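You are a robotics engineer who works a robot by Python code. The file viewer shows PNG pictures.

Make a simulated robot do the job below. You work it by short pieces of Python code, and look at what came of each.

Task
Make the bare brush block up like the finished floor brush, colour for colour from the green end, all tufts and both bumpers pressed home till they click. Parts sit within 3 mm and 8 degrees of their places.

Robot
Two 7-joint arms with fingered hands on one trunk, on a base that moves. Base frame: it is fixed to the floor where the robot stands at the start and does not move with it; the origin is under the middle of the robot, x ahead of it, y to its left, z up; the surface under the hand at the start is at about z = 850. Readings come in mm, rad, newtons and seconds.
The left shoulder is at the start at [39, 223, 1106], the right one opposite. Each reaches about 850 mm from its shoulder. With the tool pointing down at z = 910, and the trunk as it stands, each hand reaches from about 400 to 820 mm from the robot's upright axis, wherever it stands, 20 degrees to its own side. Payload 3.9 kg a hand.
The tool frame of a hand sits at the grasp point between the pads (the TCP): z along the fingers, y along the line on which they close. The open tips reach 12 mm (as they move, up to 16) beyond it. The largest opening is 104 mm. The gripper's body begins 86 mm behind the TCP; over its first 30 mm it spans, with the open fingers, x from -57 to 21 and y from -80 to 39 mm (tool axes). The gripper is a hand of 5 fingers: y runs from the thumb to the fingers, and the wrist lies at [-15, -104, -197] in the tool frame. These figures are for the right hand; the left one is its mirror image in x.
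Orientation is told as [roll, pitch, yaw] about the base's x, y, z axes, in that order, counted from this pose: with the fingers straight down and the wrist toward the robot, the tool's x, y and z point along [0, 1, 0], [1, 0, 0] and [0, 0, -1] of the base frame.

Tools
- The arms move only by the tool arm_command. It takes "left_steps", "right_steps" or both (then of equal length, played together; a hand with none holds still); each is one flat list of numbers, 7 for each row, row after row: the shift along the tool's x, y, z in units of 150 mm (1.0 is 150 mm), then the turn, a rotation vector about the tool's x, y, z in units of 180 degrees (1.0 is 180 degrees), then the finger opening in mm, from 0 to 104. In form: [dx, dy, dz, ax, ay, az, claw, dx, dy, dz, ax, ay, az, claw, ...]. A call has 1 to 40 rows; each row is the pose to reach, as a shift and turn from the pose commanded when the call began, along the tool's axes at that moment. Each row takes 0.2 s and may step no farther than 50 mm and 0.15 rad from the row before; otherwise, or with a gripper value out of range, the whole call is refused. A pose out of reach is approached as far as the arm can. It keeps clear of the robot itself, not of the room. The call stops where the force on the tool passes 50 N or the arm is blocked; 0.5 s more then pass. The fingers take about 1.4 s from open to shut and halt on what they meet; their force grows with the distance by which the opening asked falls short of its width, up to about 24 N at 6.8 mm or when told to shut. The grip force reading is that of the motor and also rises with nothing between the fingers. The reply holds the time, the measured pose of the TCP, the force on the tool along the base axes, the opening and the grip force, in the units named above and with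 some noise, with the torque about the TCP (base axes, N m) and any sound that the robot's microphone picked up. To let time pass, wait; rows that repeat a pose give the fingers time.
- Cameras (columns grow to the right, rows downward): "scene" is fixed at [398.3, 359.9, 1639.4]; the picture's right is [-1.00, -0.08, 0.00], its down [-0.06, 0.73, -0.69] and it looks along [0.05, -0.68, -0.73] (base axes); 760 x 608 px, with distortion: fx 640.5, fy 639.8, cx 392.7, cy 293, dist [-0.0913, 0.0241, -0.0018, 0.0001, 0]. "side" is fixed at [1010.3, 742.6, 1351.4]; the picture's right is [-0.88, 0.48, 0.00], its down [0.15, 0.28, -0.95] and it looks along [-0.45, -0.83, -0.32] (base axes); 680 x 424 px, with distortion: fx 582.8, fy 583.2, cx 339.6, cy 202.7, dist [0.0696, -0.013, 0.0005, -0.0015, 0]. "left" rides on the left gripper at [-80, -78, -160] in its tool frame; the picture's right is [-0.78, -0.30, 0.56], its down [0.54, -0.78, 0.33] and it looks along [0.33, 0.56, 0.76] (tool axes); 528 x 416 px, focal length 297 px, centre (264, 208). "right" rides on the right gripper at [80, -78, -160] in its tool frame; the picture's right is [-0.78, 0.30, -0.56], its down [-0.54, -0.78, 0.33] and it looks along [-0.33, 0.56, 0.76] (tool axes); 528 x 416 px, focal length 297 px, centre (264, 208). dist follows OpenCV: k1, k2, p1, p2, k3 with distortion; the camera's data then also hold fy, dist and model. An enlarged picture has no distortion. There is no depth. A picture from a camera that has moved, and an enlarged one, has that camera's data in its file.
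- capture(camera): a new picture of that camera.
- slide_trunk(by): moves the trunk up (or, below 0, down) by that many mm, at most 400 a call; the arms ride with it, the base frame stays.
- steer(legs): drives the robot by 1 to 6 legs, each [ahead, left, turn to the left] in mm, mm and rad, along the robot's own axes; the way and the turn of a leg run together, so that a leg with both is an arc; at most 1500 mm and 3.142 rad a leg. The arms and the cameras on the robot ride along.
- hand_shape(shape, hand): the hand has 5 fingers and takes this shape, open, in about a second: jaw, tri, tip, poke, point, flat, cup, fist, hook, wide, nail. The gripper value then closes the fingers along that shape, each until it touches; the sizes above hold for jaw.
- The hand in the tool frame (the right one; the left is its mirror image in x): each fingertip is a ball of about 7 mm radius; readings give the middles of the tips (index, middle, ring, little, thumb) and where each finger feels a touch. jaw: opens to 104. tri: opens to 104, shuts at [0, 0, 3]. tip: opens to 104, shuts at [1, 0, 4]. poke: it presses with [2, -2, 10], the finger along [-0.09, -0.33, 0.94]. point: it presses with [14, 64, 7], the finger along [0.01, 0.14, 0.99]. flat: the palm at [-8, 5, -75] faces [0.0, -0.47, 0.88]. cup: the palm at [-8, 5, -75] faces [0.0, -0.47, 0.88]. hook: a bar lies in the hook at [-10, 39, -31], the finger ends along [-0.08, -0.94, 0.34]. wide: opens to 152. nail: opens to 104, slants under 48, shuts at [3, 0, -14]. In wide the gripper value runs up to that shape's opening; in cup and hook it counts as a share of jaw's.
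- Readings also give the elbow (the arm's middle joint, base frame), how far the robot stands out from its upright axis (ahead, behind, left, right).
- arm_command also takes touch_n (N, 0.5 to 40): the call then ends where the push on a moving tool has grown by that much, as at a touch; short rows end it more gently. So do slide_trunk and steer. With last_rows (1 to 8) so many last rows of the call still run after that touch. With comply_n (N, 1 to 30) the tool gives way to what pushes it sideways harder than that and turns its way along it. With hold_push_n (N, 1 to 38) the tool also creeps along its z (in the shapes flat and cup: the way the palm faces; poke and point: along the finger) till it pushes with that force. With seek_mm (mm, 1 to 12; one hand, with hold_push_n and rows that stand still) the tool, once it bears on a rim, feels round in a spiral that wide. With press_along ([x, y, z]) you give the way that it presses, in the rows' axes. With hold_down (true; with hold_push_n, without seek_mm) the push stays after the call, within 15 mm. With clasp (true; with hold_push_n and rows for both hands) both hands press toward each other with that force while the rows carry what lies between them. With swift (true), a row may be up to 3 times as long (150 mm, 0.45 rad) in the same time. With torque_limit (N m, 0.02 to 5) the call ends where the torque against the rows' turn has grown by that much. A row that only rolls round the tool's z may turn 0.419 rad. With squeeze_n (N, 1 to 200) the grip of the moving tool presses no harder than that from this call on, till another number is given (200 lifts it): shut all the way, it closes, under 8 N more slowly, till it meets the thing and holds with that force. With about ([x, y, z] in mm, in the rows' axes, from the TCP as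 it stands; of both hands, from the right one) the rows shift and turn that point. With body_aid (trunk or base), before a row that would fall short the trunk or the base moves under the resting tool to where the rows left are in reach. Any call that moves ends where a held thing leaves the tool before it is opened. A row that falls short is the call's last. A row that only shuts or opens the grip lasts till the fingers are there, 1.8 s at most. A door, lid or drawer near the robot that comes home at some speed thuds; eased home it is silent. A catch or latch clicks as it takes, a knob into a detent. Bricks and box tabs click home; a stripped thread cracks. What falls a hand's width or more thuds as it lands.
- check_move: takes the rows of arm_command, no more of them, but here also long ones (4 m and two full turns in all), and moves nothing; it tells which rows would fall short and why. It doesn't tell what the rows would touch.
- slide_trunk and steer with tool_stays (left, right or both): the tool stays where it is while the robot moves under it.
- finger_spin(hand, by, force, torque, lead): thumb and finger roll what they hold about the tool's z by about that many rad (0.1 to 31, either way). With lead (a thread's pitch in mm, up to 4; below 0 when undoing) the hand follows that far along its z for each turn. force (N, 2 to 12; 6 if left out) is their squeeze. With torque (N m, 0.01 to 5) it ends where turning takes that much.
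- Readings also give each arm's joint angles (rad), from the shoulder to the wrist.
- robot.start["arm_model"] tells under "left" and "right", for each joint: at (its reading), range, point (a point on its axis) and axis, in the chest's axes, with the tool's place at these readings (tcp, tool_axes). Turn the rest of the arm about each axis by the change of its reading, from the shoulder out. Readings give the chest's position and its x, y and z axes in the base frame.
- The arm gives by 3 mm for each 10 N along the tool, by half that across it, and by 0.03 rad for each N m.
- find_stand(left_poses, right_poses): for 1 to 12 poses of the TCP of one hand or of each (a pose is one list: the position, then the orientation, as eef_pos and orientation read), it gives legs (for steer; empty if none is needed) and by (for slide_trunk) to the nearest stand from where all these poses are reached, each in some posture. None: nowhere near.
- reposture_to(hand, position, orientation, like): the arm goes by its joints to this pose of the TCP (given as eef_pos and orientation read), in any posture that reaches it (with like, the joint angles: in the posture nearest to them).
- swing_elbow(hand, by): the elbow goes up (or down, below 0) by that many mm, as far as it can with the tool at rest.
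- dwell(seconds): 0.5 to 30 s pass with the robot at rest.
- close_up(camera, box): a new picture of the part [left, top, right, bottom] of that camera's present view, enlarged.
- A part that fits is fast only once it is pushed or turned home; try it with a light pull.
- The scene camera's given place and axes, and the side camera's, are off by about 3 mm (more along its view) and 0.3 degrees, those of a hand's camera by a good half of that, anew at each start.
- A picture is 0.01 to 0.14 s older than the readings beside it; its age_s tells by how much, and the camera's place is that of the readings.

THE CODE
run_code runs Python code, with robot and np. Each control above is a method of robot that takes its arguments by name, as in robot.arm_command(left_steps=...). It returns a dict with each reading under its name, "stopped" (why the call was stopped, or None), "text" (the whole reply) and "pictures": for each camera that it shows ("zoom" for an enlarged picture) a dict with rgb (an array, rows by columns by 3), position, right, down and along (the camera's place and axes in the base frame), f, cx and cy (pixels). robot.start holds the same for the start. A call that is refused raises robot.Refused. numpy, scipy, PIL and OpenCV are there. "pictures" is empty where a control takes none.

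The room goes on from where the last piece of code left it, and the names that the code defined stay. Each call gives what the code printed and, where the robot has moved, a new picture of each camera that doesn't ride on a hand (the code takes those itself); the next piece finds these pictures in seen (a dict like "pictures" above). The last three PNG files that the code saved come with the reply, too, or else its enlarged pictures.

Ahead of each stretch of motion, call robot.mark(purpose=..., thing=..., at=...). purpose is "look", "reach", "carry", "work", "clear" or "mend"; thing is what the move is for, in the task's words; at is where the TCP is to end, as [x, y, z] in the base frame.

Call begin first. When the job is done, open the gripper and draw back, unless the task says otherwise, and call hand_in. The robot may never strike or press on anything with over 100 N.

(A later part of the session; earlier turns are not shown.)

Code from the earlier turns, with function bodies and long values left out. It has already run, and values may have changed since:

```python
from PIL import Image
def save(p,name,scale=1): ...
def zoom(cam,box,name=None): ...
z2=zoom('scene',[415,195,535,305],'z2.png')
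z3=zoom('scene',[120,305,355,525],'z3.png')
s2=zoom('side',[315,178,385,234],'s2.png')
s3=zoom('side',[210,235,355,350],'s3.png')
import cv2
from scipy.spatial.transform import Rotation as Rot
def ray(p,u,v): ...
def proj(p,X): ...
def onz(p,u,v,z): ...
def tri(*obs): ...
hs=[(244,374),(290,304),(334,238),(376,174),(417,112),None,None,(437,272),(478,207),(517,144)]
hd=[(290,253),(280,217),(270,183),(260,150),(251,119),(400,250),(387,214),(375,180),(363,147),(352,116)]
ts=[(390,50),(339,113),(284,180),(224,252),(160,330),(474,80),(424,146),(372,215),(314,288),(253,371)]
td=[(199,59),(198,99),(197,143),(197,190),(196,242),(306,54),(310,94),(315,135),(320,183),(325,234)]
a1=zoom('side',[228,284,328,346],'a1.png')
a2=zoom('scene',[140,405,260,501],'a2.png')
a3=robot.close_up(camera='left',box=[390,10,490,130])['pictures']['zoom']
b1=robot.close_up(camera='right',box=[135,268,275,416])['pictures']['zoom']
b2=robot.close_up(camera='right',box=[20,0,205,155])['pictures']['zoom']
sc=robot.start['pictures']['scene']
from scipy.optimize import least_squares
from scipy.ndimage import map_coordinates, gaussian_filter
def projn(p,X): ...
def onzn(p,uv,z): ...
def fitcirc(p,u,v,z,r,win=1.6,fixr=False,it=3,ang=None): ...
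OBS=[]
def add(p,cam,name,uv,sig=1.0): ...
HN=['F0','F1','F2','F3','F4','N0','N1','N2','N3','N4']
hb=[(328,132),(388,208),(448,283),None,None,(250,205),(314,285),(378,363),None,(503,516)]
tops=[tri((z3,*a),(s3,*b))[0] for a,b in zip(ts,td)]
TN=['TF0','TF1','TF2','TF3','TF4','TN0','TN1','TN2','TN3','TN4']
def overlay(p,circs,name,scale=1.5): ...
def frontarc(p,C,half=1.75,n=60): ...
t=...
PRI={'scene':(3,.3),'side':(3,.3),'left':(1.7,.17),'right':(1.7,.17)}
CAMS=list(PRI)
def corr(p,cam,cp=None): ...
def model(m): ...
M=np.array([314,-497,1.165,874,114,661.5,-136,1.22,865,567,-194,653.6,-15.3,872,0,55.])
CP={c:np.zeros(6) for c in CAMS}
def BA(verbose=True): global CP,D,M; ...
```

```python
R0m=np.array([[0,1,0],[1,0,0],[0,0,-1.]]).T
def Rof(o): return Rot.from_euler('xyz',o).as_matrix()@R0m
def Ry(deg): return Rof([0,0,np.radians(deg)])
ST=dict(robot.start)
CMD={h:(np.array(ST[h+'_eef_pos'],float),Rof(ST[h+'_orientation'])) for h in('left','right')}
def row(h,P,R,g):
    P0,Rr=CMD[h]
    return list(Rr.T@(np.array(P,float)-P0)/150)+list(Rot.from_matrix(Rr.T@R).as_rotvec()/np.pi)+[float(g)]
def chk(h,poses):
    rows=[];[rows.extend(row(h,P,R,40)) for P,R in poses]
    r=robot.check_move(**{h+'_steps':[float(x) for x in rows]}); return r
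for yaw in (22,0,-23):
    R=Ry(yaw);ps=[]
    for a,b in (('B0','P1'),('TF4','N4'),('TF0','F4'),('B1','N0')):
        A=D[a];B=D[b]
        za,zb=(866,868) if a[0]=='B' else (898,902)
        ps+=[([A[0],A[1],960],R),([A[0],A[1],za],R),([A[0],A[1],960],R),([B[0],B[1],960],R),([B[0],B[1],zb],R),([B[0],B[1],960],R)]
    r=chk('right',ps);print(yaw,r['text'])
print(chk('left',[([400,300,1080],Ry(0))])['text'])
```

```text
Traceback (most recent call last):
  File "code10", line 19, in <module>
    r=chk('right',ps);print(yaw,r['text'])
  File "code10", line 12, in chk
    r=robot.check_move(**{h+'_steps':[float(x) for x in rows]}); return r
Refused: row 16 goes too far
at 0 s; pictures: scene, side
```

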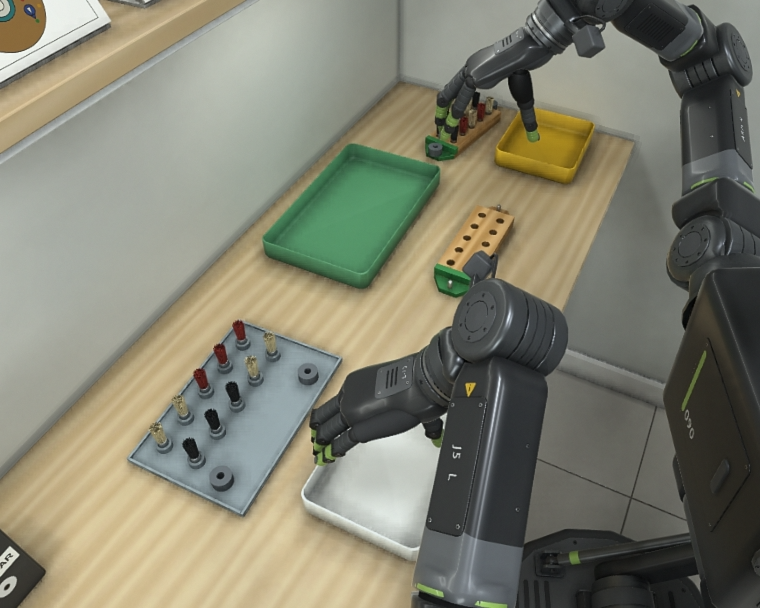

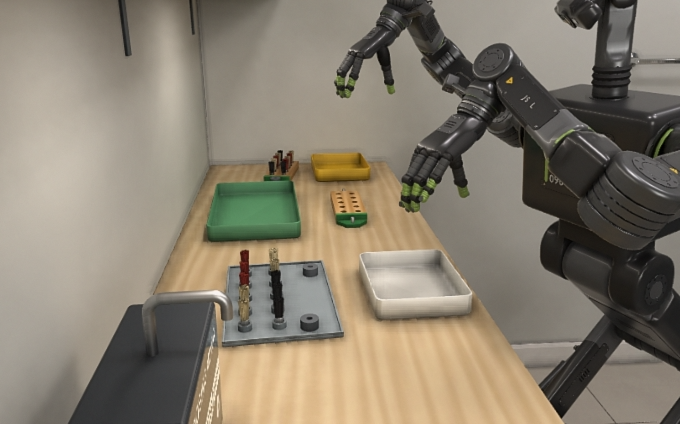

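```python
for yaw in (22,0,-23):
    R=Ry(yaw)
    for a,b in (('B0','P1'),('TF4','N4'),('TF0','F4'),('B1','N0')):
        A=D[a];B=D[b]
        za,zb=(866,868) if a[0]=='B' else (898,902)
        ps=[([A[0],A[1],960],R),([A[0],A[1],za],R),([A[0],A[1],960],R),([B[0],B[1],960],R),([B[0],B[1],zb],R),([B[0],B[1],960],R)]
        r=chk('right',ps);print(yaw,a,b,r['text'])
print(chk('left',[([400,300,1080],Ry(0))])['text'])
```

```text
22 B0 P1 every row is in reach
right fingertips at the last pose, as now bent (base frame): [[320.0, -576.0, 959.0], [327.0, -591.0, 958.0], [334.0, -607.0, 962.0], [338.0, -621.0, 981.0], [214.0, -625.0, 960.0]]
22 TF4 N4 right hand would fall short: row 1, 2, 3, 4 (row 1: joint 1, 2 at its end (1 is at the shoulder); short by 153.0 mm and 0.105 rad; another posture of the arm reaches the last pose; with body_aid the robot looks for a place from which the rows are in reach)
right fingertips at the last pose, as now bent (base frame): [[320.0, -530.0, 958.0], [327.0, -545.0, 957.0], [334.0, -561.0, 961.0], [337.0, -576.0, 980.0], [214.0, -579.0, 960.0]]
22 TF0 F4 every row is in reach
right fingertips at the last pose, as now bent (base frame): [[353.0, -544.0, 958.0], [360.0, -560.0, 957.0], [367.0, -575.0, 961.0], [371.0, -590.0, 980.0], [247.0, -594.0, 960.0]]
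22 B1 N0 right hand would fall short: row 1, 2, 3, 4 (row 1: joint 1, 2 at its end (1 is at the shoulder); short by 118.0 mm and 0.087 rad; another posture of the arm reaches the last pose; with body_aid the robot looks for a place from which the rows are in reach)
right fingertips at the last pose, as now bent (base frame): [[377.0, -398.0, 958.0], [384.0, -413.0, 957.0], [391.0, -429.0, 961.0], [394.0, -443.0, 980.0], [271.0, -447.0, 959.0]]
0 B0 P1 every row is in reach
right fingertips at the last pose, as now bent (base frame): [[327.0, -597.0, 959.0], [328.0, -614.0, 958.0], [328.0, -631.0, 962.0], [326.0, -646.0, 981.0], [210.0, -603.0, 960.0]]
0 TF4 N4 right hand would fall short: row 1, 2, 3, 4 (row 1: joint 1, 2 at its end (1 is at the shoulder); short by 168.0 mm and 0.0 rad; another posture of the arm reaches the last pose; with body_aid the robot looks for a place from which the rows are in reach)
right fingertips at the last pose, as now bent (base frame): [[326.0, -551.0, 958.0], [327.0, -568.0, 957.0], [327.0, -585.0, 962.0], [326.0, -600.0, 981.0], [209.0, -557.0, 960.0]]
0 TF0 F4 every row is in reach
right fingertips at the last pose, as now bent (base frame): [[360.0, -566.0, 958.0], [361.0, -583.0, 957.0], [361.0, -600.0, 962.0], [359.0, -614.0, 981.0], [243.0, -572.0, 960.0]]
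0 B1 N0 right hand would fall short: row 1, 2, 3, 4 (row 1: joint 1, 2 at its end (1 is at the shoulder); short by 141.0 mm and 0.0 rad; another posture of the arm reaches the last pose; with body_aid the robot looks for a place from which the rows are in reach)
right fingertips at the last pose, as now bent (base frame): [[383.0, -419.0, 958.0], [384.0, -436.0, 957.0], [384.0, -453.0, 961.0], [382.0, -468.0, 980.0], [266.0, -425.0, 959.0]]
-23 B0 P1 every row is in reach
right fingertips at the last pose, as now bent (base frame): [[324.0, -620.0, 959.0], [319.0, -636.0, 958.0], [312.0, -652.0, 962.0], [304.0, -665.0, 981.0], [214.0, -580.0, 960.0]]
-23 TF4 N4 right hand would fall short: row 1, 2, 3, 4 (row 1: joint 1, 2 at its end (1 is at the shoulder); short by 193.0 mm and 0.14 rad; another posture of the arm reaches the last pose; with body_aid the robot looks for a place from which the rows are in reach)
right fingertips at the last pose, as now bent (base frame): [[324.0, -574.0, 958.0], [319.0, -590.0, 958.0], [312.0, -606.0, 962.0], [304.0, -619.0, 981.0], [214.0, -534.0, 960.0]]
-23 TF0 F4 right hand would fall short: row 1, 2, 3 (row 1: joint 1, 2 at its end (1 is at the shoulder); short by 13.0 mm and 0.017 rad; another posture of the arm reaches the last pose; with body_aid the robot looks for a place from which the rows are in reach)
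right fingertips at the last pose, as now bent (base frame): [[357.0, -589.0, 958.0], [352.0, -605.0, 958.0], [345.0, -620.0, 962.0], [337.0, -633.0, 981.0], [247.0, -548.0, 960.0]]
-23 B1 N0 right hand would fall short: row 1, 2, 3, 4 (row 1: joint 1, 2 at its end (1 is at the shoulder); short by 170.0 mm and 0.122 rad; another posture of the arm reaches the last pose; with body_aid the robot looks for a place from which the rows are in reach)
right fingertips at the last pose, as now bent (base frame): [[381.0, -442.0, 958.0], [375.0, -458.0, 957.0], [369.0, -474.0, 961.0], [361.0, -487.0, 980.0], [271.0, -402.0, 959.0]]
every row is in reach
left fingertips at the last pose, as now bent (base frame): [[456.0, 295.0, 1078.0], [457.0, 312.0, 1077.0], [458.0, 329.0, 1081.0], [455.0, 344.0, 1100.0], [339.0, 300.0, 1080.0]]
at 0 s; pictures: scene, side
```

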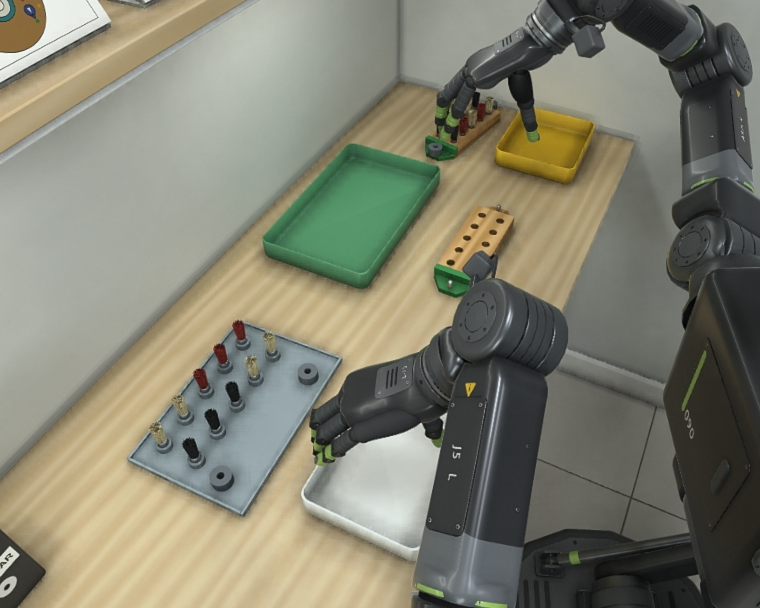

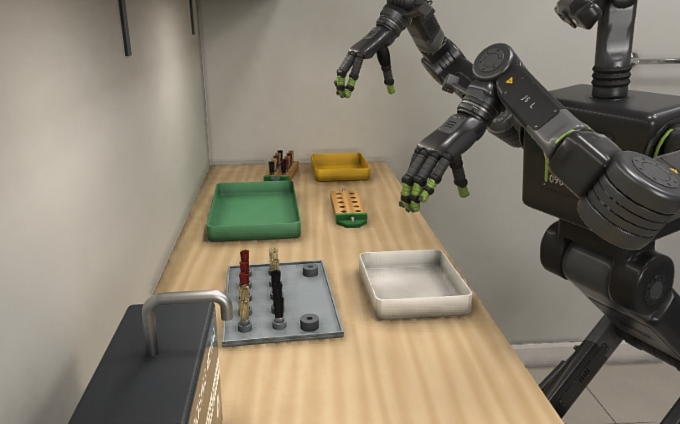

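```python
AM=robot.start['arm_model']
def FK(h,q,chest=None):
    m=AM[h];Rr=np.eye(3);t=np.zeros(3);pts=[]
    for i in range(7):
        a=np.array(m['axis'][i]);p=np.array(m['point'][i])
        pts.append(Rr@p+t)
        Ri=Rot.from_rotvec(a/np.linalg.norm(a)*(q[i]-m['at'][i])).as_matrix()
        t=t+Rr@(p-Ri@p);Rr=Rr@Ri
    P=Rr@np.array(m['tcp'])+t;Rt=Rr@np.array(m['tool_axes']).T
    cp,ca=chest or (np.array(ST['chest position']),np.array(ST['chest axes']).T)
    return ca@P+cp,ca@Rt,[ca@x+cp for x in pts]
print(FK('right',ST['right_joint angles']))
def IK(h,P,R,q0,ez=None,lim=True):
    rg=np.array(AM[h]['range'])
    def res(q):
        p,r,pts=FK(h,q)
        e=list((p-P)/1)+list(Rot.from_matrix(r@R.T).as_rotvec()*200)
        if ez is not None: e.append((pts[3][2]-ez)*.05)
        return np.r_[e,(q-q0)*.05]
    o=least_squares(res,np.clip(q0,rg[:,0]+1e-3,rg[:,1]-1e-3),bounds=(rg[:,0],rg[:,1]))
    p,r,pts=FK(h,o.x)
    return o.x,np.linalg.norm(p-P),pts[3]
q0=np.array(ST['right_joint angles'])
for n,z in (('B0',866),('B1',866),('TF4',898),('TF4',950),('TF0',898),('N0',902),('N4',902),('P1',868)):
    for ez in (1000,1050,1100,1150,1200):
        q,e,el=IK('right',np.array([D[n][0],D[n][1],z]),Ry(22),np.array([1.3,.6,.9,1.3,1.,-1.3,0.]),ez)
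        print(n,z,ez,q,round(e,1),el)
```

```text
(array([ 326.72, -382.18, 1171.84]), array([[ 0.,  1., -0.],
       [ 1., -0., -0.],
       [-0., -0., -1.]]), [array([  39.18, -153.99, 1106.07]), array([  39.2 , -223.59, 1106.16]), array([  23.7 , -316.64, 1133.52]), array([   2.08, -532.25, 1211.28]), array([  75.12, -499.91, 1269.42]), array([ 222.43, -396.79, 1369.14]), array([ 255.54, -396.87, 1325.25])])
B0 866 1000 [ 1.17  0.79 -1.01  1.73  0.99 -1.21  0.43] 0.0 [ 256.34 -445.52  999.99]
B0 866 1050 [ 1.4   0.86 -1.34  1.73  1.09 -1.05  0.53] 0.0 [ 260.51 -459.26 1049.98]
B0 866 1100 [ 1.65  0.87 -1.68  1.73  1.18 -0.89  0.62] 0.0 [ 265.3  -461.3  1099.98]
B0 866 1150 [ 1.9   0.82 -2.02  1.73  1.26 -0.73  0.71] 0.0 [ 270.71 -451.93 1149.98]
B0 866 1200 [ 2.1   0.72 -2.33  1.73  1.34 -0.54  0.79] 0.0 [ 276.82 -429.45 1199.97]
B1 866 1000 [ 1.31  0.2  -1.04  1.16  0.78 -1.22  0.44] 0.0 [ 346.12 -270.36  999.99]
B1 866 1050 [ 1.48  0.26 -1.38  1.16  1.01 -1.07  0.57] 0.0 [ 355.75 -289.11 1049.98]
B1 866 1100 [ 1.66  0.27 -1.7   1.16  1.23 -0.9   0.67] 0.0 [ 360.3  -290.67 1099.98]
B1 866 1150 [ 1.83  0.22 -2.03  1.16  1.46 -0.72  0.73] 0.0 [ 360.08 -276.06 1149.97]
B1 866 1200 [ 2.01  0.09 -2.4   1.16  1.82 -0.49  0.7 ] 0.0 [ 353.2  -238.9  1199.96]
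TF4 898 1000 [ 1.48 -0.17 -0.03  0.36  0.14 -1.11 -0.23] 0.7 [ 359.37 -166.24 1063.09]
TF4 898 1050 [ 1.49 -0.17 -0.03  0.34  0.14 -1.1  -0.23] 0.2 [ 359.91 -166.16 1067.42]
TF4 898 1100 [ 1.65 -0.02 -1.56  0.32  1.58 -0.91 -0.05] 0.0 [ 366.1  -196.38 1099.9 ]
TF4 898 1150 [ 1.79 -0.09 -2.57  0.34  2.67 -0.76 -0.16] 0.2 [ 364.04 -183.17 1128.24]
TF4 898 1200 [ 1.64 -0.18 -0.01  0.03  0.15 -0.95 -0.26] 1.2 [ 362.04 -165.84 1115.33]
TF4 950 1000 [ 1.57 -0.18 -0.02  0.35  0.13 -1.18 -0.22] 1.0 [ 361.85 -165.8  1091.93]
TF4 950 1050 [ 1.58 -0.18 -0.02  0.32  0.13 -1.17 -0.22] 0.6 [ 362.02 -165.77 1096.45]
TF4 950 1100 [ 1.6  -0.18 -0.01  0.28  0.14 -1.15 -0.22] 0.1 [ 362.15 -165.78 1103.13]
TF4 950 1150 [ 1.85 -0.1  -2.57  0.28  2.7  -0.87 -0.17] 0.0 [ 361.49 -178.57 1147.89]
TF4 950 1200 [ 1.72 -0.18  0.01  0.03  0.15 -1.03 -0.24] 0.5 [ 360.2  -166.13 1142.18]
TF0 898 1000 [ 1.25  0.52 -0.7   1.12  0.96 -1.29 -0.07] 0.0 [ 310.93 -373.78  999.99]
TF0 898 1050 [ 1.43  0.64 -1.14  1.12  1.25 -1.1   0.03] 0.0 [ 307.73 -403.58 1049.98]
TF0 898 1100 [ 1.65  0.67 -1.56  1.12  1.51 -0.91  0.07] 0.0 [ 307.49 -412.37 1099.97]
TF0 898 1150 [ 1.86  0.64 -1.99  1.12  1.82 -0.73  0.05] 0.0 [ 309.64 -404.12 1149.97]
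TF0 898 1200 [ 2.05  0.52 -2.43  1.12  2.28 -0.53 -0.12] 0.0 [ 314.72 -375.   1199.95]
N0 902 1000 [-0.67  1.09  1.02  2.2   1.5  -1.28 -0.16] 0.0 [ -48.43 -521.51  999.99]
N0 902 1050 [-1.01  1.16  1.23  2.2   1.57 -1.1  -0.16] 0.0 [ -59.65 -531.45 1049.98]
N0 902 1100 [-1.15  1.18  1.32  2.2   1.6  -1.04 -0.16] 0.0 [ -61.63 -533.51 1067.64]
N0 902 1150 [-1.15  1.18  1.32  2.2   1.6  -1.04 -0.16] 0.1 [ -61.54 -533.55 1067.68]
N0 902 1200 [-1.15  1.18  1.32  2.2   1.6  -1.04 -0.16] 0.1 [ -61.44 -533.58 1067.71]
N4 902 1000 [-0.81  0.98  1.28  1.85  1.69 -1.41 -0.65] 0.0 [ -88.41 -506.7   999.98]
N4 902 1050 [-1.12  1.02  1.4   1.85  1.83 -1.23 -0.69] 0.0 [-104.38 -513.3  1049.98]
N4 902 1100 [-1.15  1.02  1.41  1.85  1.84 -1.21 -0.69] 0.0 [-105.31 -513.78 1055.08]
N4 902 1150 [-1.15  1.02  1.41  1.85  1.84 -1.21 -0.69] 0.1 [-105.25 -513.81 1055.1 ]
N4 902 1200 [-1.15  1.03  1.41  1.85  1.84 -1.21 -0.69] 0.1 [-105.18 -513.85 1055.13]
P1 868 1000 [-0.79  1.01  1.19  1.65  1.71 -1.37 -0.83] 0.0 [ -79.11 -510.71  999.98]
P1 868 1050 [-1.1   1.06  1.3   1.65  1.88 -1.19 -0.87] 0.0 [ -91.42 -519.37 1049.98]
P1 868 1100 [-1.15  1.07  1.31  1.65  1.91 -1.16 -0.88] 0.0 [ -92.16 -520.35 1057.38]
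P1 868 1150 [-1.15  1.07  1.31  1.65  1.91 -1.16 -0.88] 0.1 [ -92.09 -520.39 1057.4 ]
P1 868 1200 [-1.15  1.07  1.31  1.65  1.91 -1.16 -0.88] 0.1 [ -92.02 -520.42 1057.43]
at 0 s; pictures: none, as the robot has not moved
```

```python
from scipy.spatial.transform import Slerp
CMD={h:(np.array(ST[h+'_eef_pos'],float),Ry(0)) for h in('left','right')}
GAP={'left':104.,'right':104.}
def brief(r,h='right'):
    print('t',r['time'],'stop',r['stopped'],'pos',r[h+'_eef_pos'],'ori',r[h+'_orientation'],'F',r[h+'_force'],'M',r[h+'_moment'],'gap',r[h+'_finger_gap'],'gf',r[h+'_finger_force'])
    known=('time','left_','right_','trunk travel','robot x','stands out','chest ')
    for l in r['text'].split('\n'):
        if l.strip() and not l.startswith(known): print('   >>',l)
def plan(h,wps,rad=35,vmax=44,acc=16,vend=None,wmax=.13):
    # wps: (P,R,g); corners rounded, speed eased; returns list of (P,R,g)
    pts=[(CMD[h][0],CMD[h][1],GAP[h])]+[(np.array(P,float),R,g) for P,R,g in wps]
    n=len(pts);rad=[rad]*n if np.isscalar(rad) else [0]+list(rad)+[0]
    L=[max(np.linalg.norm(pts[i+1][0]-pts[i][0]),1e-6) for i in range(n-1)]
    S=np.r_[0,np.cumsum(L)]
    s=np.linspace(0,S[-1],800)
    Pp=np.array([p[0] for p in pts])
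    X=np.stack([np.interp(s,S,Pp[:,k]) for k in range(3)],1)
    for i in range(1,n-1):
        ra=min(rad[i],L[i-1]*(.5 if i>1 else .9));rb=min(rad[i],L[i]*(.5 if i<n-2 else .9))
        if ra<.5 or rb<.5: continue
        A=Pp[i]+(Pp[i-1]-Pp[i])*ra/L[i-1];B=Pp[i]+(Pp[i+1]-Pp[i])*rb/L[i]
        m=(s>=S[i]-ra)&(s<=S[i]+rb);t=((s[m]-S[i]+ra)/(ra+rb))[:,None]
        X[m]=(1-t)**2*A+2*t*(1-t)*Pp[i]+t**2*B
    Rs=Slerp(S,Rot.from_matrix([p[1] for p in pts]))(np.clip(s,0,S[-1]));G=np.interp(s,S,[p[2] for p in pts])
    ds=np.maximum(np.linalg.norm(np.diff(X,axis=0),axis=1),(Rs[1:]*Rs[:-1].inv()).magnitude()*vmax/wmax)+1e-9
    T=np.diff(X,axis=0);T/=np.linalg.norm(T,axis=1)[:,None]+1e-12
    kap=np.r_[0,np.linalg.norm(np.diff(T,axis=0),axis=1)/ds[1:],0]
    v=np.minimum(vmax,np.sqrt(acc*1.3/np.maximum(kap,1e-6)));v=np.maximum(v,8);v[0]=2;v[-1]=2
    for i in range(1,len(v)): v[i]=min(v[i],np.sqrt(v[i-1]**2+2*acc*ds[i-1]))
    for i in range(len(v)-2,-1,-1): v[i]=min(v[i],np.sqrt(v[i+1]**2+2*acc*.7*ds[i]))
    t=np.r_[0,np.cumsum(ds/((v[1:]+v[:-1])/2))];N=max(int(np.ceil(t[-1])),1)
    out=[]
    for k in range(1,N+1):
        j=np.interp(t[-1]*k/N,t,np.arange(len(t)));j0=int(round(j))
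        out.append((np.array([np.interp(j,np.arange(len(t)),X[:,c]) for c in range(3)]),Rs[j0].as_matrix(),G[j0]))
    out[-1]=pts[-1]
    return out
LOG=[]
def play(h,poses,**kw):
    global ST
    rows=[]
    for P,R,g in poses: rows+=row(h,P,R,g)
    r=robot.arm_command(**{h+'_steps':[float(x) for x in rows]},**kw)
    ST=r;LOG.append(r)
    CMD[h]=(np.array(poses[-1][0],float),poses[-1][1]);GAP[h]=poses[-1][2]
    if r['stopped'] or 'hold_push_n' in kw or 'touch_n' in kw: CMD[h]=(np.array(r[h+'_eef_pos'],float),poses[-1][1])
    brief(r,h);return r
def pos(h='right'): return np.array(ST[h+'_eef_pos'],float)
robot.mark(purpose='clear',thing='left hand, out of the way of the tray',at=[380,260,1080])
r=play('left',plan('left',[([380,260,1080],Ry(0),104)]))
robot.mark(purpose='reach',thing='first bumper',at=[float(D['B0'][0]),float(D['B0'][1]),870.])
r=robot.hand_shape(shape='tri',hand='right');ST=r;print(r['text'])
```

```text
t 2.2 stop None pos [377.8, 260.8, 1080.7] ori [-0.001, -0.003, -0.002] F [0.6, 0.0, -1.3] M [0.02, 0.0, -0.03] gap 103.6 gf 0.0
   >> left joints allow a turn about the tool's z of: [3.665, -2.269]
time: 3.1
left_eef_pos: [379.7, 260.9, 1080.5]
left_orientation: [0.001, -0.002, -0.002]
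left_force: [0.1, 0.2, 0.5]
left_moment: [0.03, -0.01, 0.01]
left_finger_gap: 103.6
left_finger_force: 0.1
left_shape: jaw
left_fingertips: [[-5.9, 58.4, 3.0], [10.3, 58.8, 4.2], [28.1, 60.5, -0.8], [42.1, 57.1, -18.6], [0.2, -59.0, 2.7]]
left_joint angles: [1.902, 1.215, -1.112, 2.292, 1.508, -1.714, 1.038]
left_elbow: [164.4, 526.4, 1141.1]
right_eef_pos: [325.9, -384.7, 1171.2]
right_orientation: [0.002, -0.001, 0.0]
right_force: [-1.2, 0.3, -0.1]
right_moment: [-0.02, 0.02, -0.03]
right_finger_gap: 102.1
right_finger_force: 0.1
right_shape: tri
right_fingertips: [[9.6, 58.0, 2.6], [-8.8, 59.3, 3.6], [-24.4, -6.9, -52.5], [-36.8, -9.1, -55.6], [0.7, -59.2, 2.4]]
right_joint angles: [0.616, 1.897, 0.258, 2.035, 1.915, -1.531, 0.52]
right_elbow: [3.7, -533.2, 1208.9]
trunk travel left (down, up): [-225.0, 166.0]
robot x, y, heading: [0.3, 2.2, -0.002]
stands out: [455.0, 406.0, 595.0, 608.0]
chest position: [-0.5, -0.2, 1108.2]
chest axes: [[0.9949, 0.0001, -0.1013], [0.0, 1.0, 0.0004], [0.1013, -0.0004, 0.9949]]
at 3 s; pictures: scene, side
```

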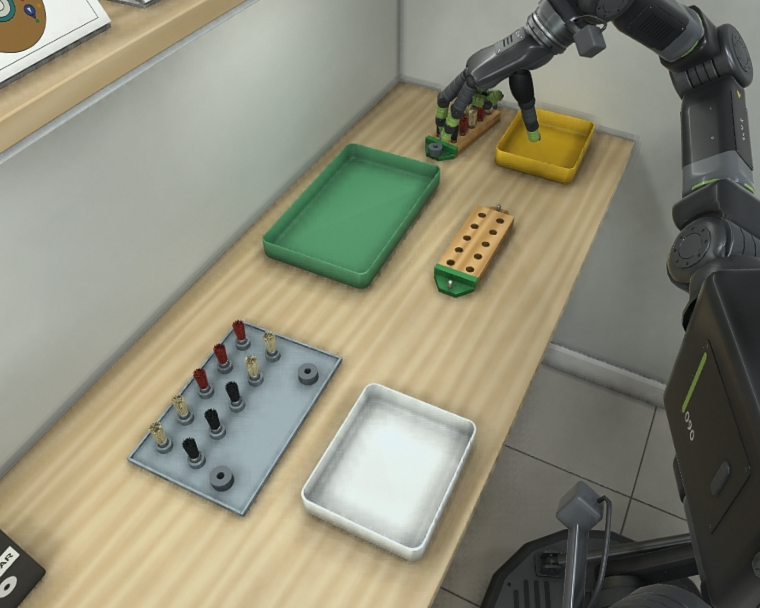

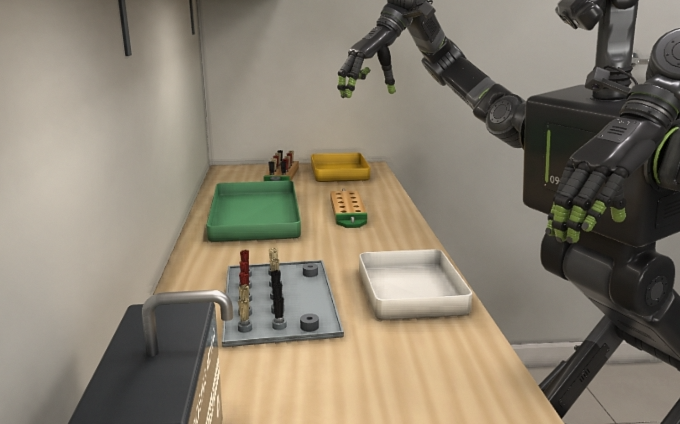

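```python
zb=zoom('scene',[415,195,535,305])
for n in HN:
    uv=projn(corr(zb,'scene'),D[n])[0]
    c,r_,e=fitcirc(zb,*uv,874,7.4); add(zb,'scene',n,c,0.7)
Pq=np.array([D['B0'][0],D['B0'][1],945.])
q,e,el=IK('right',Pq,Ry(-11),np.array([1.3,.6,-1.2,1.6,1.,-1.2,0.5]),1030);print(q,e,el)
r=robot.reposture_to(hand='right',position=[float(x) for x in Pq],orientation=[0,0,float(np.radians(-11))],like=[float(x) for x in q])
ST=r;brief(r);print(r['right_joint angles'],r['right_elbow'],r['chest position'])
CMD['right']=(Pq,Ry(-11))
h1=robot.capture(camera='right')['pictures']['right'];save(h1,'h1.png',1.5)
```

```text
[ 1.34  0.68 -1.    1.79  0.79 -1.67  1.04] 7.420339579161345e-06 [ 293.49 -414.17 1030.  ]
t 6.1 stop None pos [568.8, -194.0, 944.2] ori [-0.005, 0.0, -0.191] F [0.7, 0.0, -0.4] M [-0.01, 0.0, 0.03] gap 102.1 gf 0.0
[1.316, 0.658, -0.962, 1.785, 0.759, -1.698, 1.016] [292.8, -412.4, 1022.8] [-0.7, 0.7, 1107.3]
at 6 s; pictures: scene, side, h1.png
```

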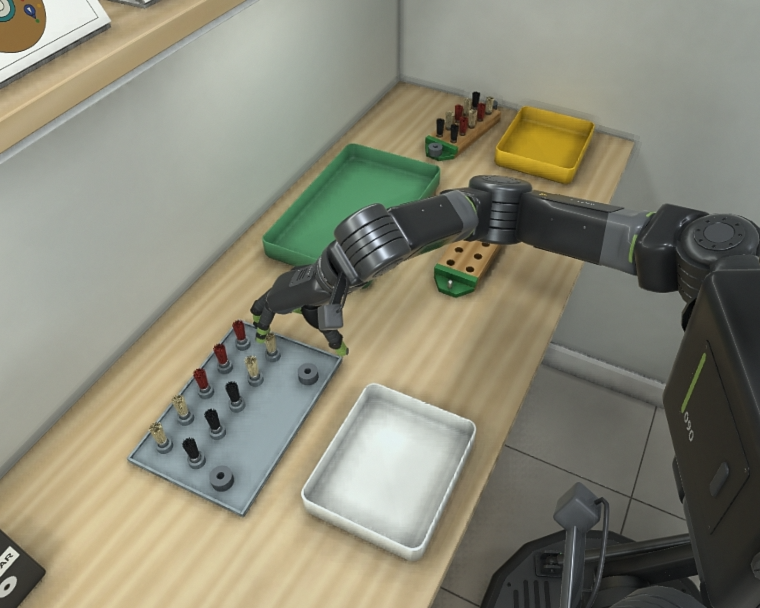

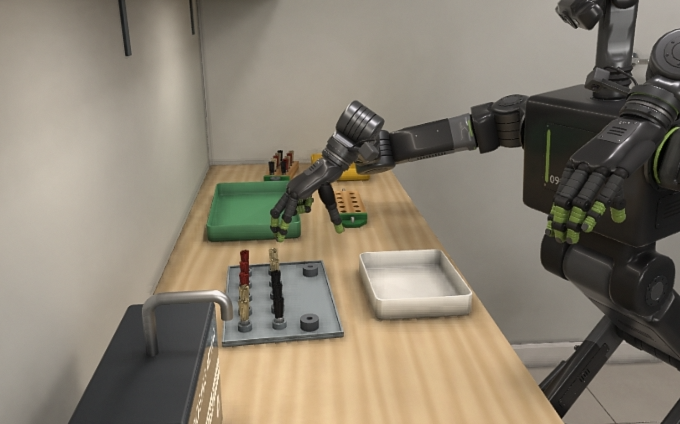

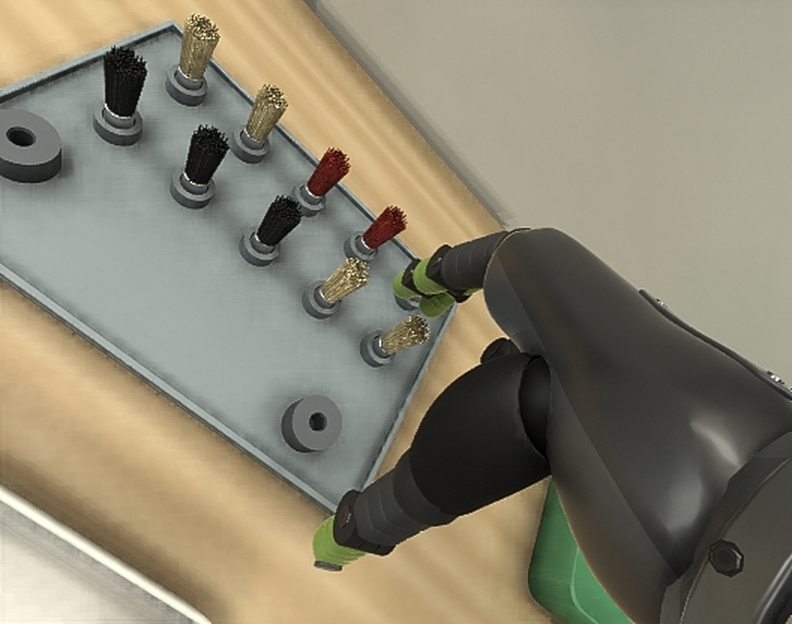

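```python
f1=zoom('scene',[410,80,520,168],'f1.png')
def handzoom(X,half=45,name=None,full=None,scale=1.5):
    full=full or robot.capture(camera='right')['pictures']['right']
    u,v=projn(corr(full,'right'),X)[0]
    w,hh=half*528/416,half
    u=np.clip(u,w,528-w);v=np.clip(v,hh,416-hh)
    p=robot.close_up(camera='right',box=[int(u-w),int(v-hh),int(u+w),int(v+hh)])['pictures']['zoom']
    if name: save(p,name,scale)
    return p
def addfeat(p,cam,names,verbose=True):
    for n in names:
        uv=projn(corr(p,cam),D[n])[0]
        if not(10<uv[0]<p['rgb'].shape[1]-10 and 10<uv[1]<p['rgb'].shape[0]-10): continue
        if n[0]=='B': c,r_,e=fitcirc(p,*uv,D[n][2],15,win=2.5);s=1
        elif n[0]=='T': c,r_,e=fitcirc(p,*uv,D[n][2],11.5,win=2,fixr=True,ang=frontarc(p,D[n]));s=1.5
        else: c,r_,e=fitcirc(p,*uv,D[n][2],7.4,win=2.2);s=.7
        if verbose: print(n,c,c-uv,round(r_,2),round(e,2),onzn(corr(p,cam),c,D[n][2])[0]-D[n])
        add(p,cam,n,c,s)
g1=handzoom((D['B0']+D['TN0'])/2,65,full=h1);addfeat(g1,'right',['B0','TN0','TN1'])
g2=handzoom(D['TN3'],80,full=h1);addfeat(g2,'right',['TN2','TN3','TN4','TF3','TF4'])
BA()
R=Ry(22)
for a,b in (('TF4','N4'),('TF0','F4'),('B1','P1'),('TF3','N0')):
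    A=D[a];B=D[b]
    za,zb=(866,868) if a[0]=='B' else (898,902)
    ps=[([A[0],A[1],960],R),([A[0],A[1],za],R),([A[0],A[1],960],R),([B[0],B[1],960],R),([B[0],B[1],zb],R),([B[0],B[1],960],R),([A[0],A[1],960],R),([A[0],A[1],za],R)]
    r=chk('right',ps);print(a,b,r['text'].split('\n')[0])
```

```text
B0 [197.96 298.21] [8.94 2.75] 15.01 0.02 [-0.01 -2.6   0.  ]
TN0 [334.69 137.9 ] [6.61 2.3 ] 11.5 0.16 [ 0.15 -2.46  0.  ]
TN1 [213.13  31.83] [7.45 2.77] 11.5 0.1 [ 0.18 -2.47  0.  ]
TN2 [390.24 316.28] [6.71 2.45] 11.5 0.13 [ 0.29 -2.4   0.  ]
TN3 [271.77 212.79] [7.48 2.75] 11.5 0.18 [ 0.38 -2.33  0.  ]
TN4 [141.14  98.63] [8.29 3.  ] 11.5 0.01 [ 0.51 -2.21  0.  ]
TF3 [371.74 138.08] [6.33 2.46] 11.5 0.02 [ 0.55 -2.33  0.  ]
TF4 [261.15  34.13] [6.97 2.64] 11.5 0.0 [ 0.7  -2.22  0.  ]
M [ 313.26 -499.79    1.16  874.41  113.83  662.23 -136.31    1.22  866.58  567.08 -195.18  654.14  -16.82  872.56   -0.54   55.  ] [66.68 70.  ]
sd [1.22 1.16 0.   1.03 0.38 1.05 1.08 0.   1.03 1.05 1.09 1.04 1.09 1.01 0.3  0.34]
scene [-0.5   0.02 -0.47] [0.06 0.11 0.16]
side [ 0.01  0.63 -0.7 ] [ 0.1  -0.05 -0.08]
left [ 1.58 -0.31 -1.62] [0.05 0.14 0.02]
right [-1.61 -0.33 -0.18] [-0.11  0.13 -0.02]
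rms 0.15655949071474062 []
TF4 N4 every row is in reach
TF0 F4 every row is in reach
B1 P1 every row is in reach
TF3 N0 every row is in reach
at 6 s; pictures: scene, side, f1.png
```

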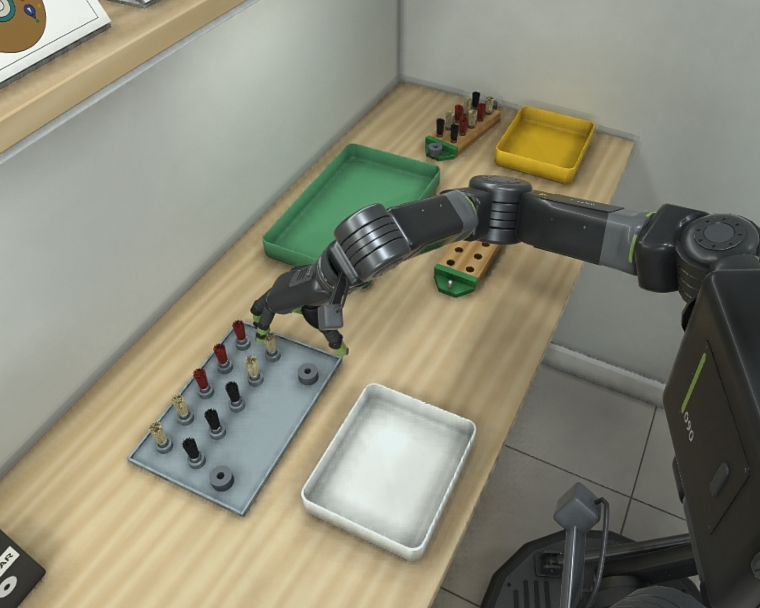

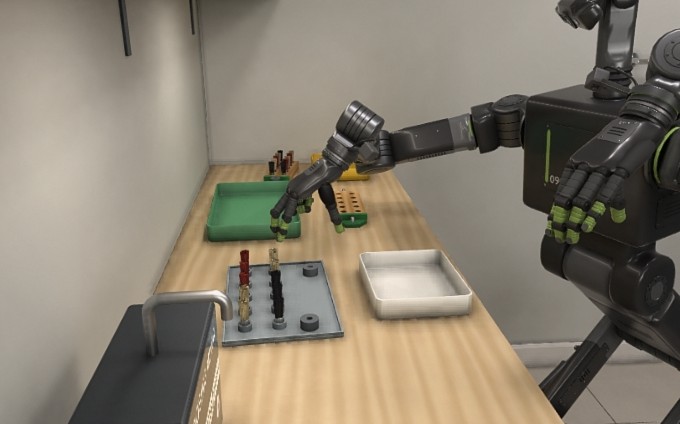

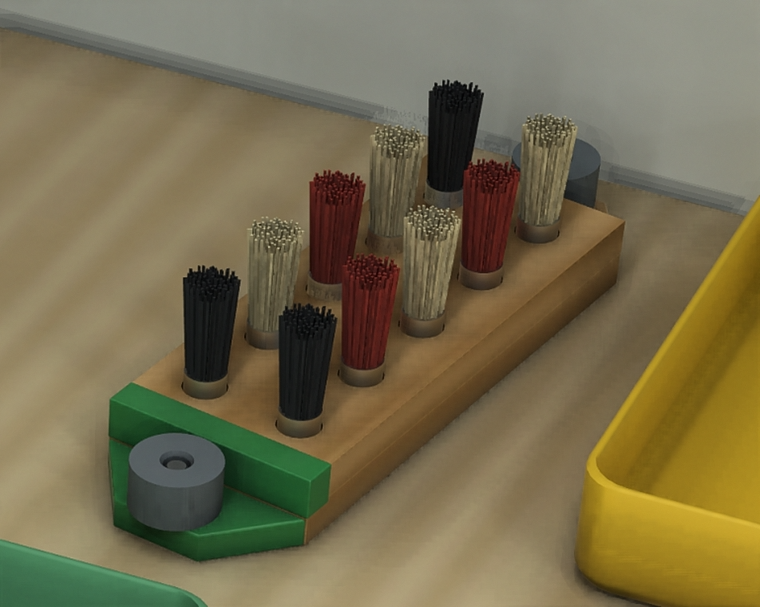

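```python
scc=corr(sc,'scene')
e1,e2=onz(scc,341,358,860),onz(scc,243,515,860);dd=(e2-e1)/np.linalg.norm(e2-e1)
print('rim distance',np.cross(dd,D['B0']-e1)[2],np.cross(dd,D['B1']-e1)[2])
Ry11=Ry(-11)
def goto_meas(h,P):  # commanded place that should give the measured place P
    return np.array(P,float)+(CMD[h][0]-pos(h))
T=np.array([D['B0'][0],D['B0'][1],890.])-Ry11[:,1]*0.8
r=play('right',plan('right',[(T,Ry11,44)],vmax=14)+[(T,Ry11,44)])
print(T,r['right_fingertips'])
h2=robot.capture(camera='right')['pictures']['right']
g=handzoom(D['B0'],70,'h2.png',full=h2)
zz=zoom('side',[270,215,360,290],'s4.png')
```

```text
rim distance -29.604955489258124 -51.80015023629399
t 8.5 stop None pos [565.8, -195.6, 891.3] ori [-0.003, 0.0, -0.191] F [-0.1, 0.3, -0.6] M [0.01, 0.0, 0.0] gap 43.8 gf 0.1
   >> right joints allow a turn about the tool's z of: [2.443, -2.793]
[ 566.29 -195.02  890.  ] [[9.1, 28.7, 3.6], [-9.2, 29.0, 4.5], [-25.1, -7.2, -54.7], [-36.3, -7.6, -62.1], [-0.1, -29.8, 2.9]]
at 9 s; pictures: scene, side, h2.png, s4.png
```

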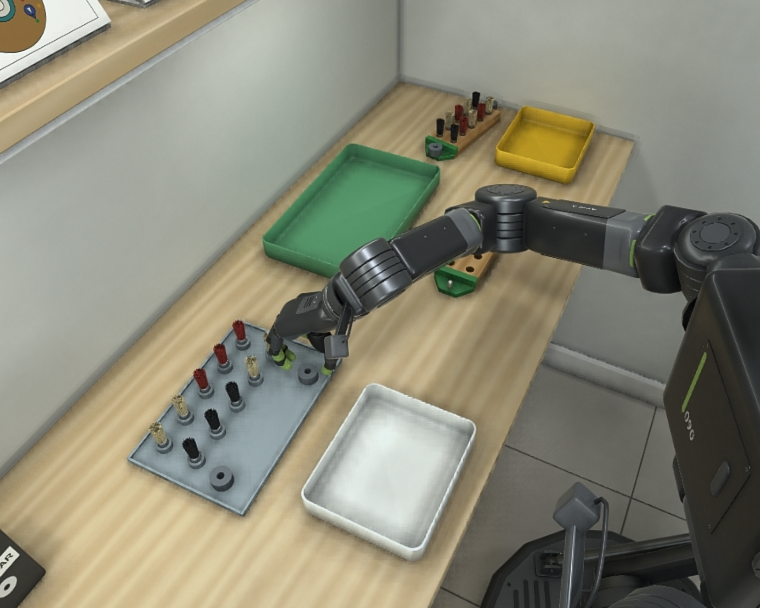

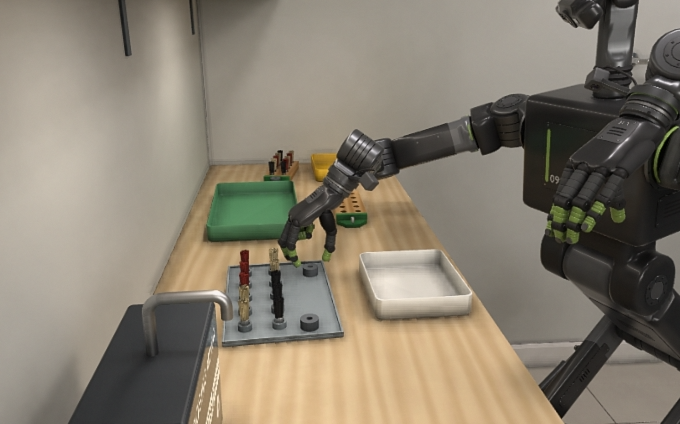

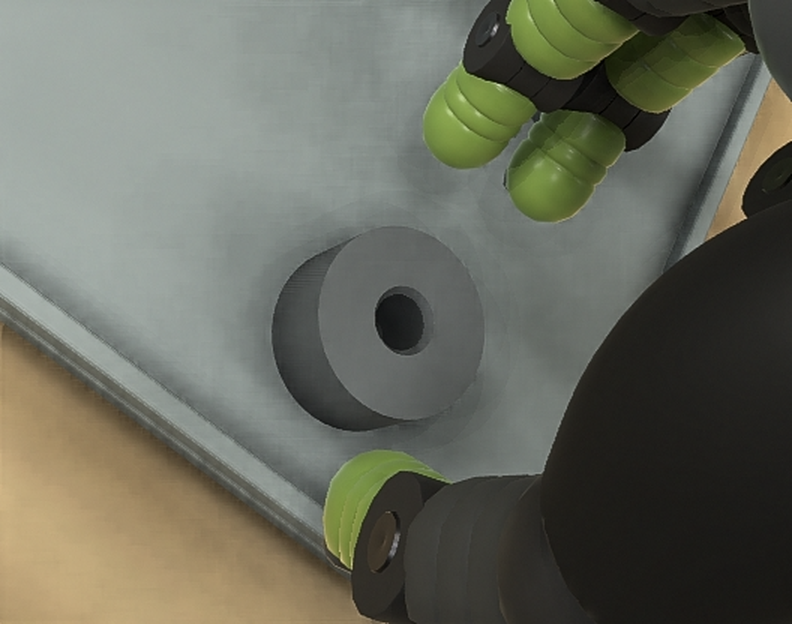

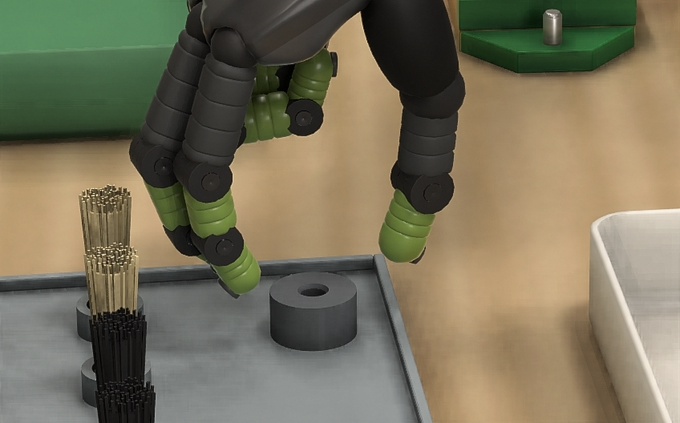

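```python
def tipsW(r=None):
    r=r or ST
    return np.array(r['right_eef_pos'])+np.array(r['right_fingertips'])@Rof(r['right_orientation']).T
def ovl(p,cam,circs=(),balls=(),name='o.png',scale=1.5,raw=False):
    q=p if raw else corr(p,cam)
    im=cv2.resize(p['rgb'].astype(np.uint8),None,fx=scale,fy=scale,interpolation=cv2.INTER_CUBIC).copy()
    th=np.linspace(0,2*np.pi,40,endpoint=False);Ps=[]
    for C,r in circs: Ps.append(projn(q,np.array(C)+r*np.stack([np.cos(th),np.sin(th),0*th],1)))
    for C,r in balls:
        d=C-q['position'];d/=np.linalg.norm(d);a=np.cross(d,[0,0,1.]);a/=np.linalg.norm(a);b=np.cross(d,a)
        Ps.append(projn(q,C+r*(np.outer(np.cos(th),a)+np.outer(np.sin(th),b))))
    for P in Ps:
        for x in (P+.5)*scale-.5: cv2.circle(im,(int(round(x[0])),int(round(x[1]))),1,(255,0,255),-1)
    Image.fromarray(im).save(name)
tw=tipsW()
addfeat(g,'right',['B0'])
ovl(g,'right',[(D['B0'],15),(D['B0']-[0,0,16],15)],[(tw[i],7) for i in(0,1,4)],'o1.png')
ovl(zz,'side',[(D['B0'],15),(D['B0']-[0,0,16],15)],[(tw[i],7) for i in(0,1,4)],'o2.png')
zs=zoom('scene',[255,325,355,405])
ovl(zs,'scene',[(D['B0'],15),(D['B0']-[0,0,16],15)],[(tw[i],7) for i in(0,1,4)],'o3.png')
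```

```text
B0 [269.34 213.12] [3.75 2.96] 15.11 0.03 [-0.39 -1.1   0.  ]
at 9 s; pictures: o1.png, o2.png, o3.png
```

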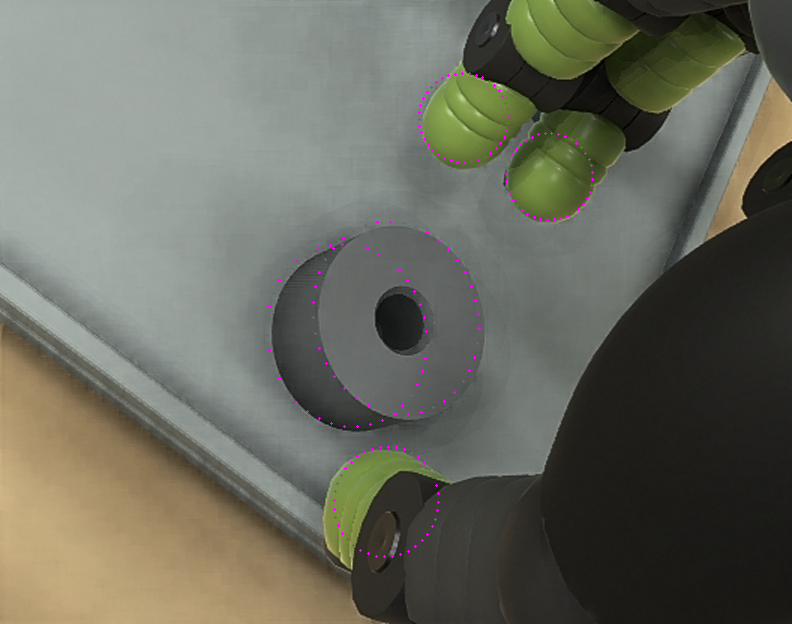

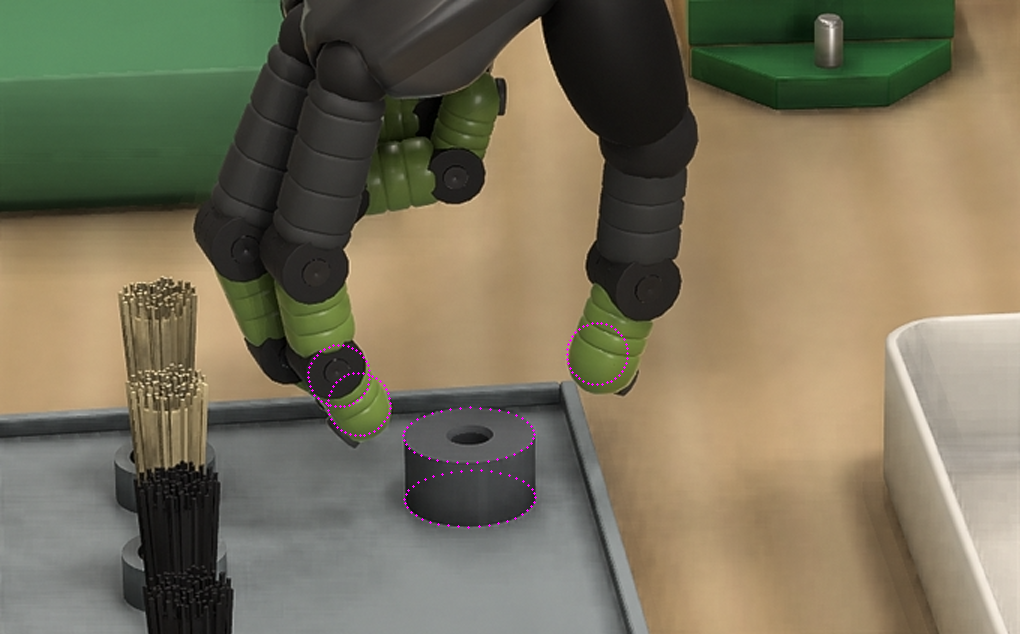

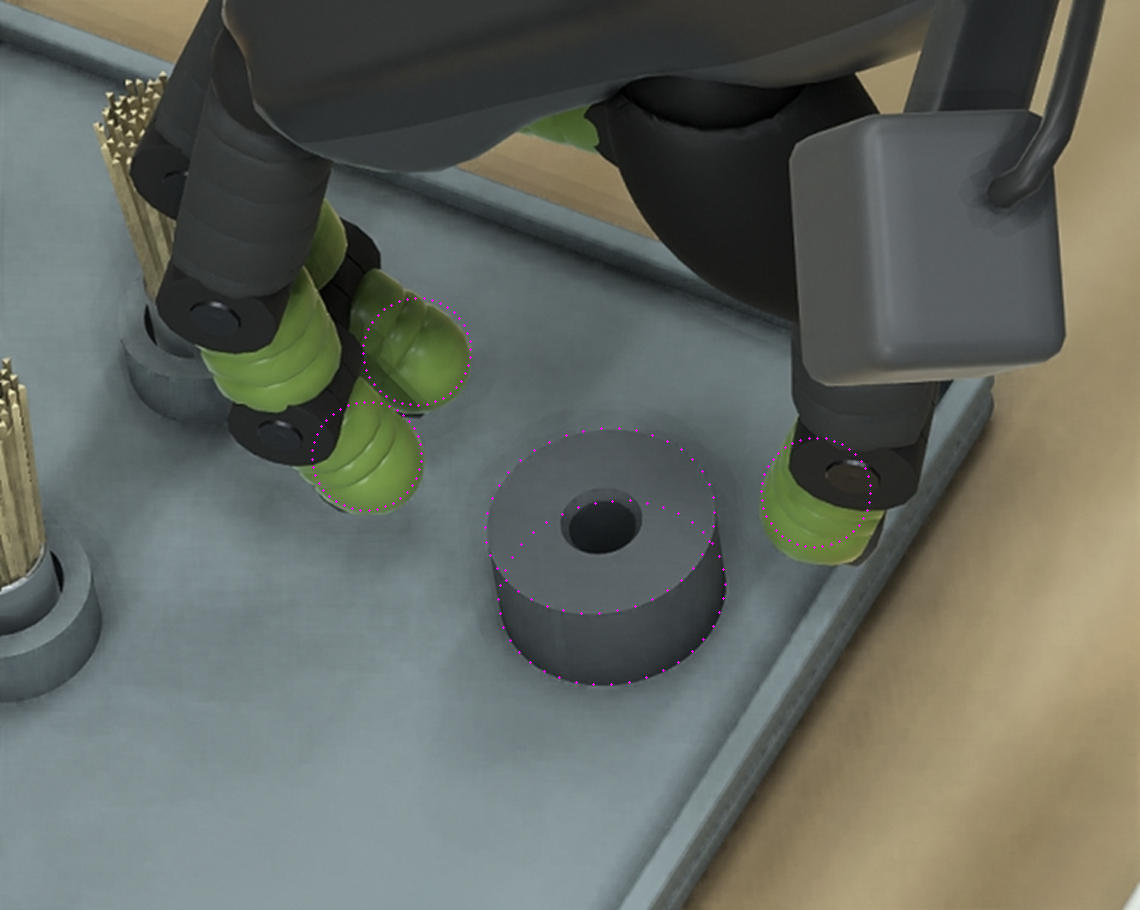

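```python
BA(False);print(D['B0'],D['B1'],D['P0'],D['P1'])
q=corr(zs,'scene')
for a,b in (((800,640),(620,905)),((440,205),(760,335))):
    e1,e2=onz(q,a[0]/1.5,a[1]/1.5,859),onz(q,b[0]/1.5,b[1]/1.5,859);dd=(e2-e1)/np.linalg.norm(e2-e1);print('rim',np.cross(dd,D['B0']-e1)[2])
R25=Ry(25)
T=np.array([D['B0'][0],D['B0'][1],869.8])-R25[:,1]*0.8
T=goto_meas('right',T);T[2]=869.3
T1=T+[0,0,8]
ps=plan('right',[(T1,Ry(22),39),(T,R25,38)],rad=0,vmax=14)
r=play('right',ps+[(T,R25,38)]);print(r['right_fingertips'])
if not r['stopped'] and abs(r['right_force'][2])<3:
    r=play('right',[(T,R25,0)],squeeze_n=18);print(r['right_fingertips'])
g=handzoom(D['B0'],60,'h2.png')
zz=zoom('side',[280,230,350,290],'s4.png')
```

```text
[ 566.82 -195.37  872.59] [653.94 -16.98 872.59] [ 358.14 -395.21  873.97] [ 268.01 -604.26  873.97]
rim -27.592097459513543
rim -44.289045221426434
t 10.1 stop None pos [567.6, -196.5, 870.5] ori [-0.004, 0.001, 0.433] F [0.2, -0.2, 1.0] M [-0.01, 0.01, -0.02] gap 38.6 gf 0.1
   >> right joints allow a turn about the tool's z of: [3.142, -2.094]
[[8.8, 26.1, 4.9], [-9.6, 26.6, 3.7], [-24.6, -7.3, -56.3], [-36.3, -7.6, -62.1], [-0.6, -27.0, 2.8]]
t 11.3 stop None pos [567.4, -196.3, 870.6] ori [-0.004, 0.001, 0.432] F [0.7, 0.5, 0.1] M [-0.02, -0.01, 0.01] gap 22.7 gf 18.1
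   >> right joints allow a turn about the tool's z of: [3.142, -2.094]
[[8.4, 19.1, 4.4], [-8.7, 18.5, 3.9], [-24.9, -7.2, -56.9], [-36.5, -7.4, -63.7], [1.0, -18.7, 2.6]]
at 11 s; pictures: scene, side, h2.png, s4.png
```

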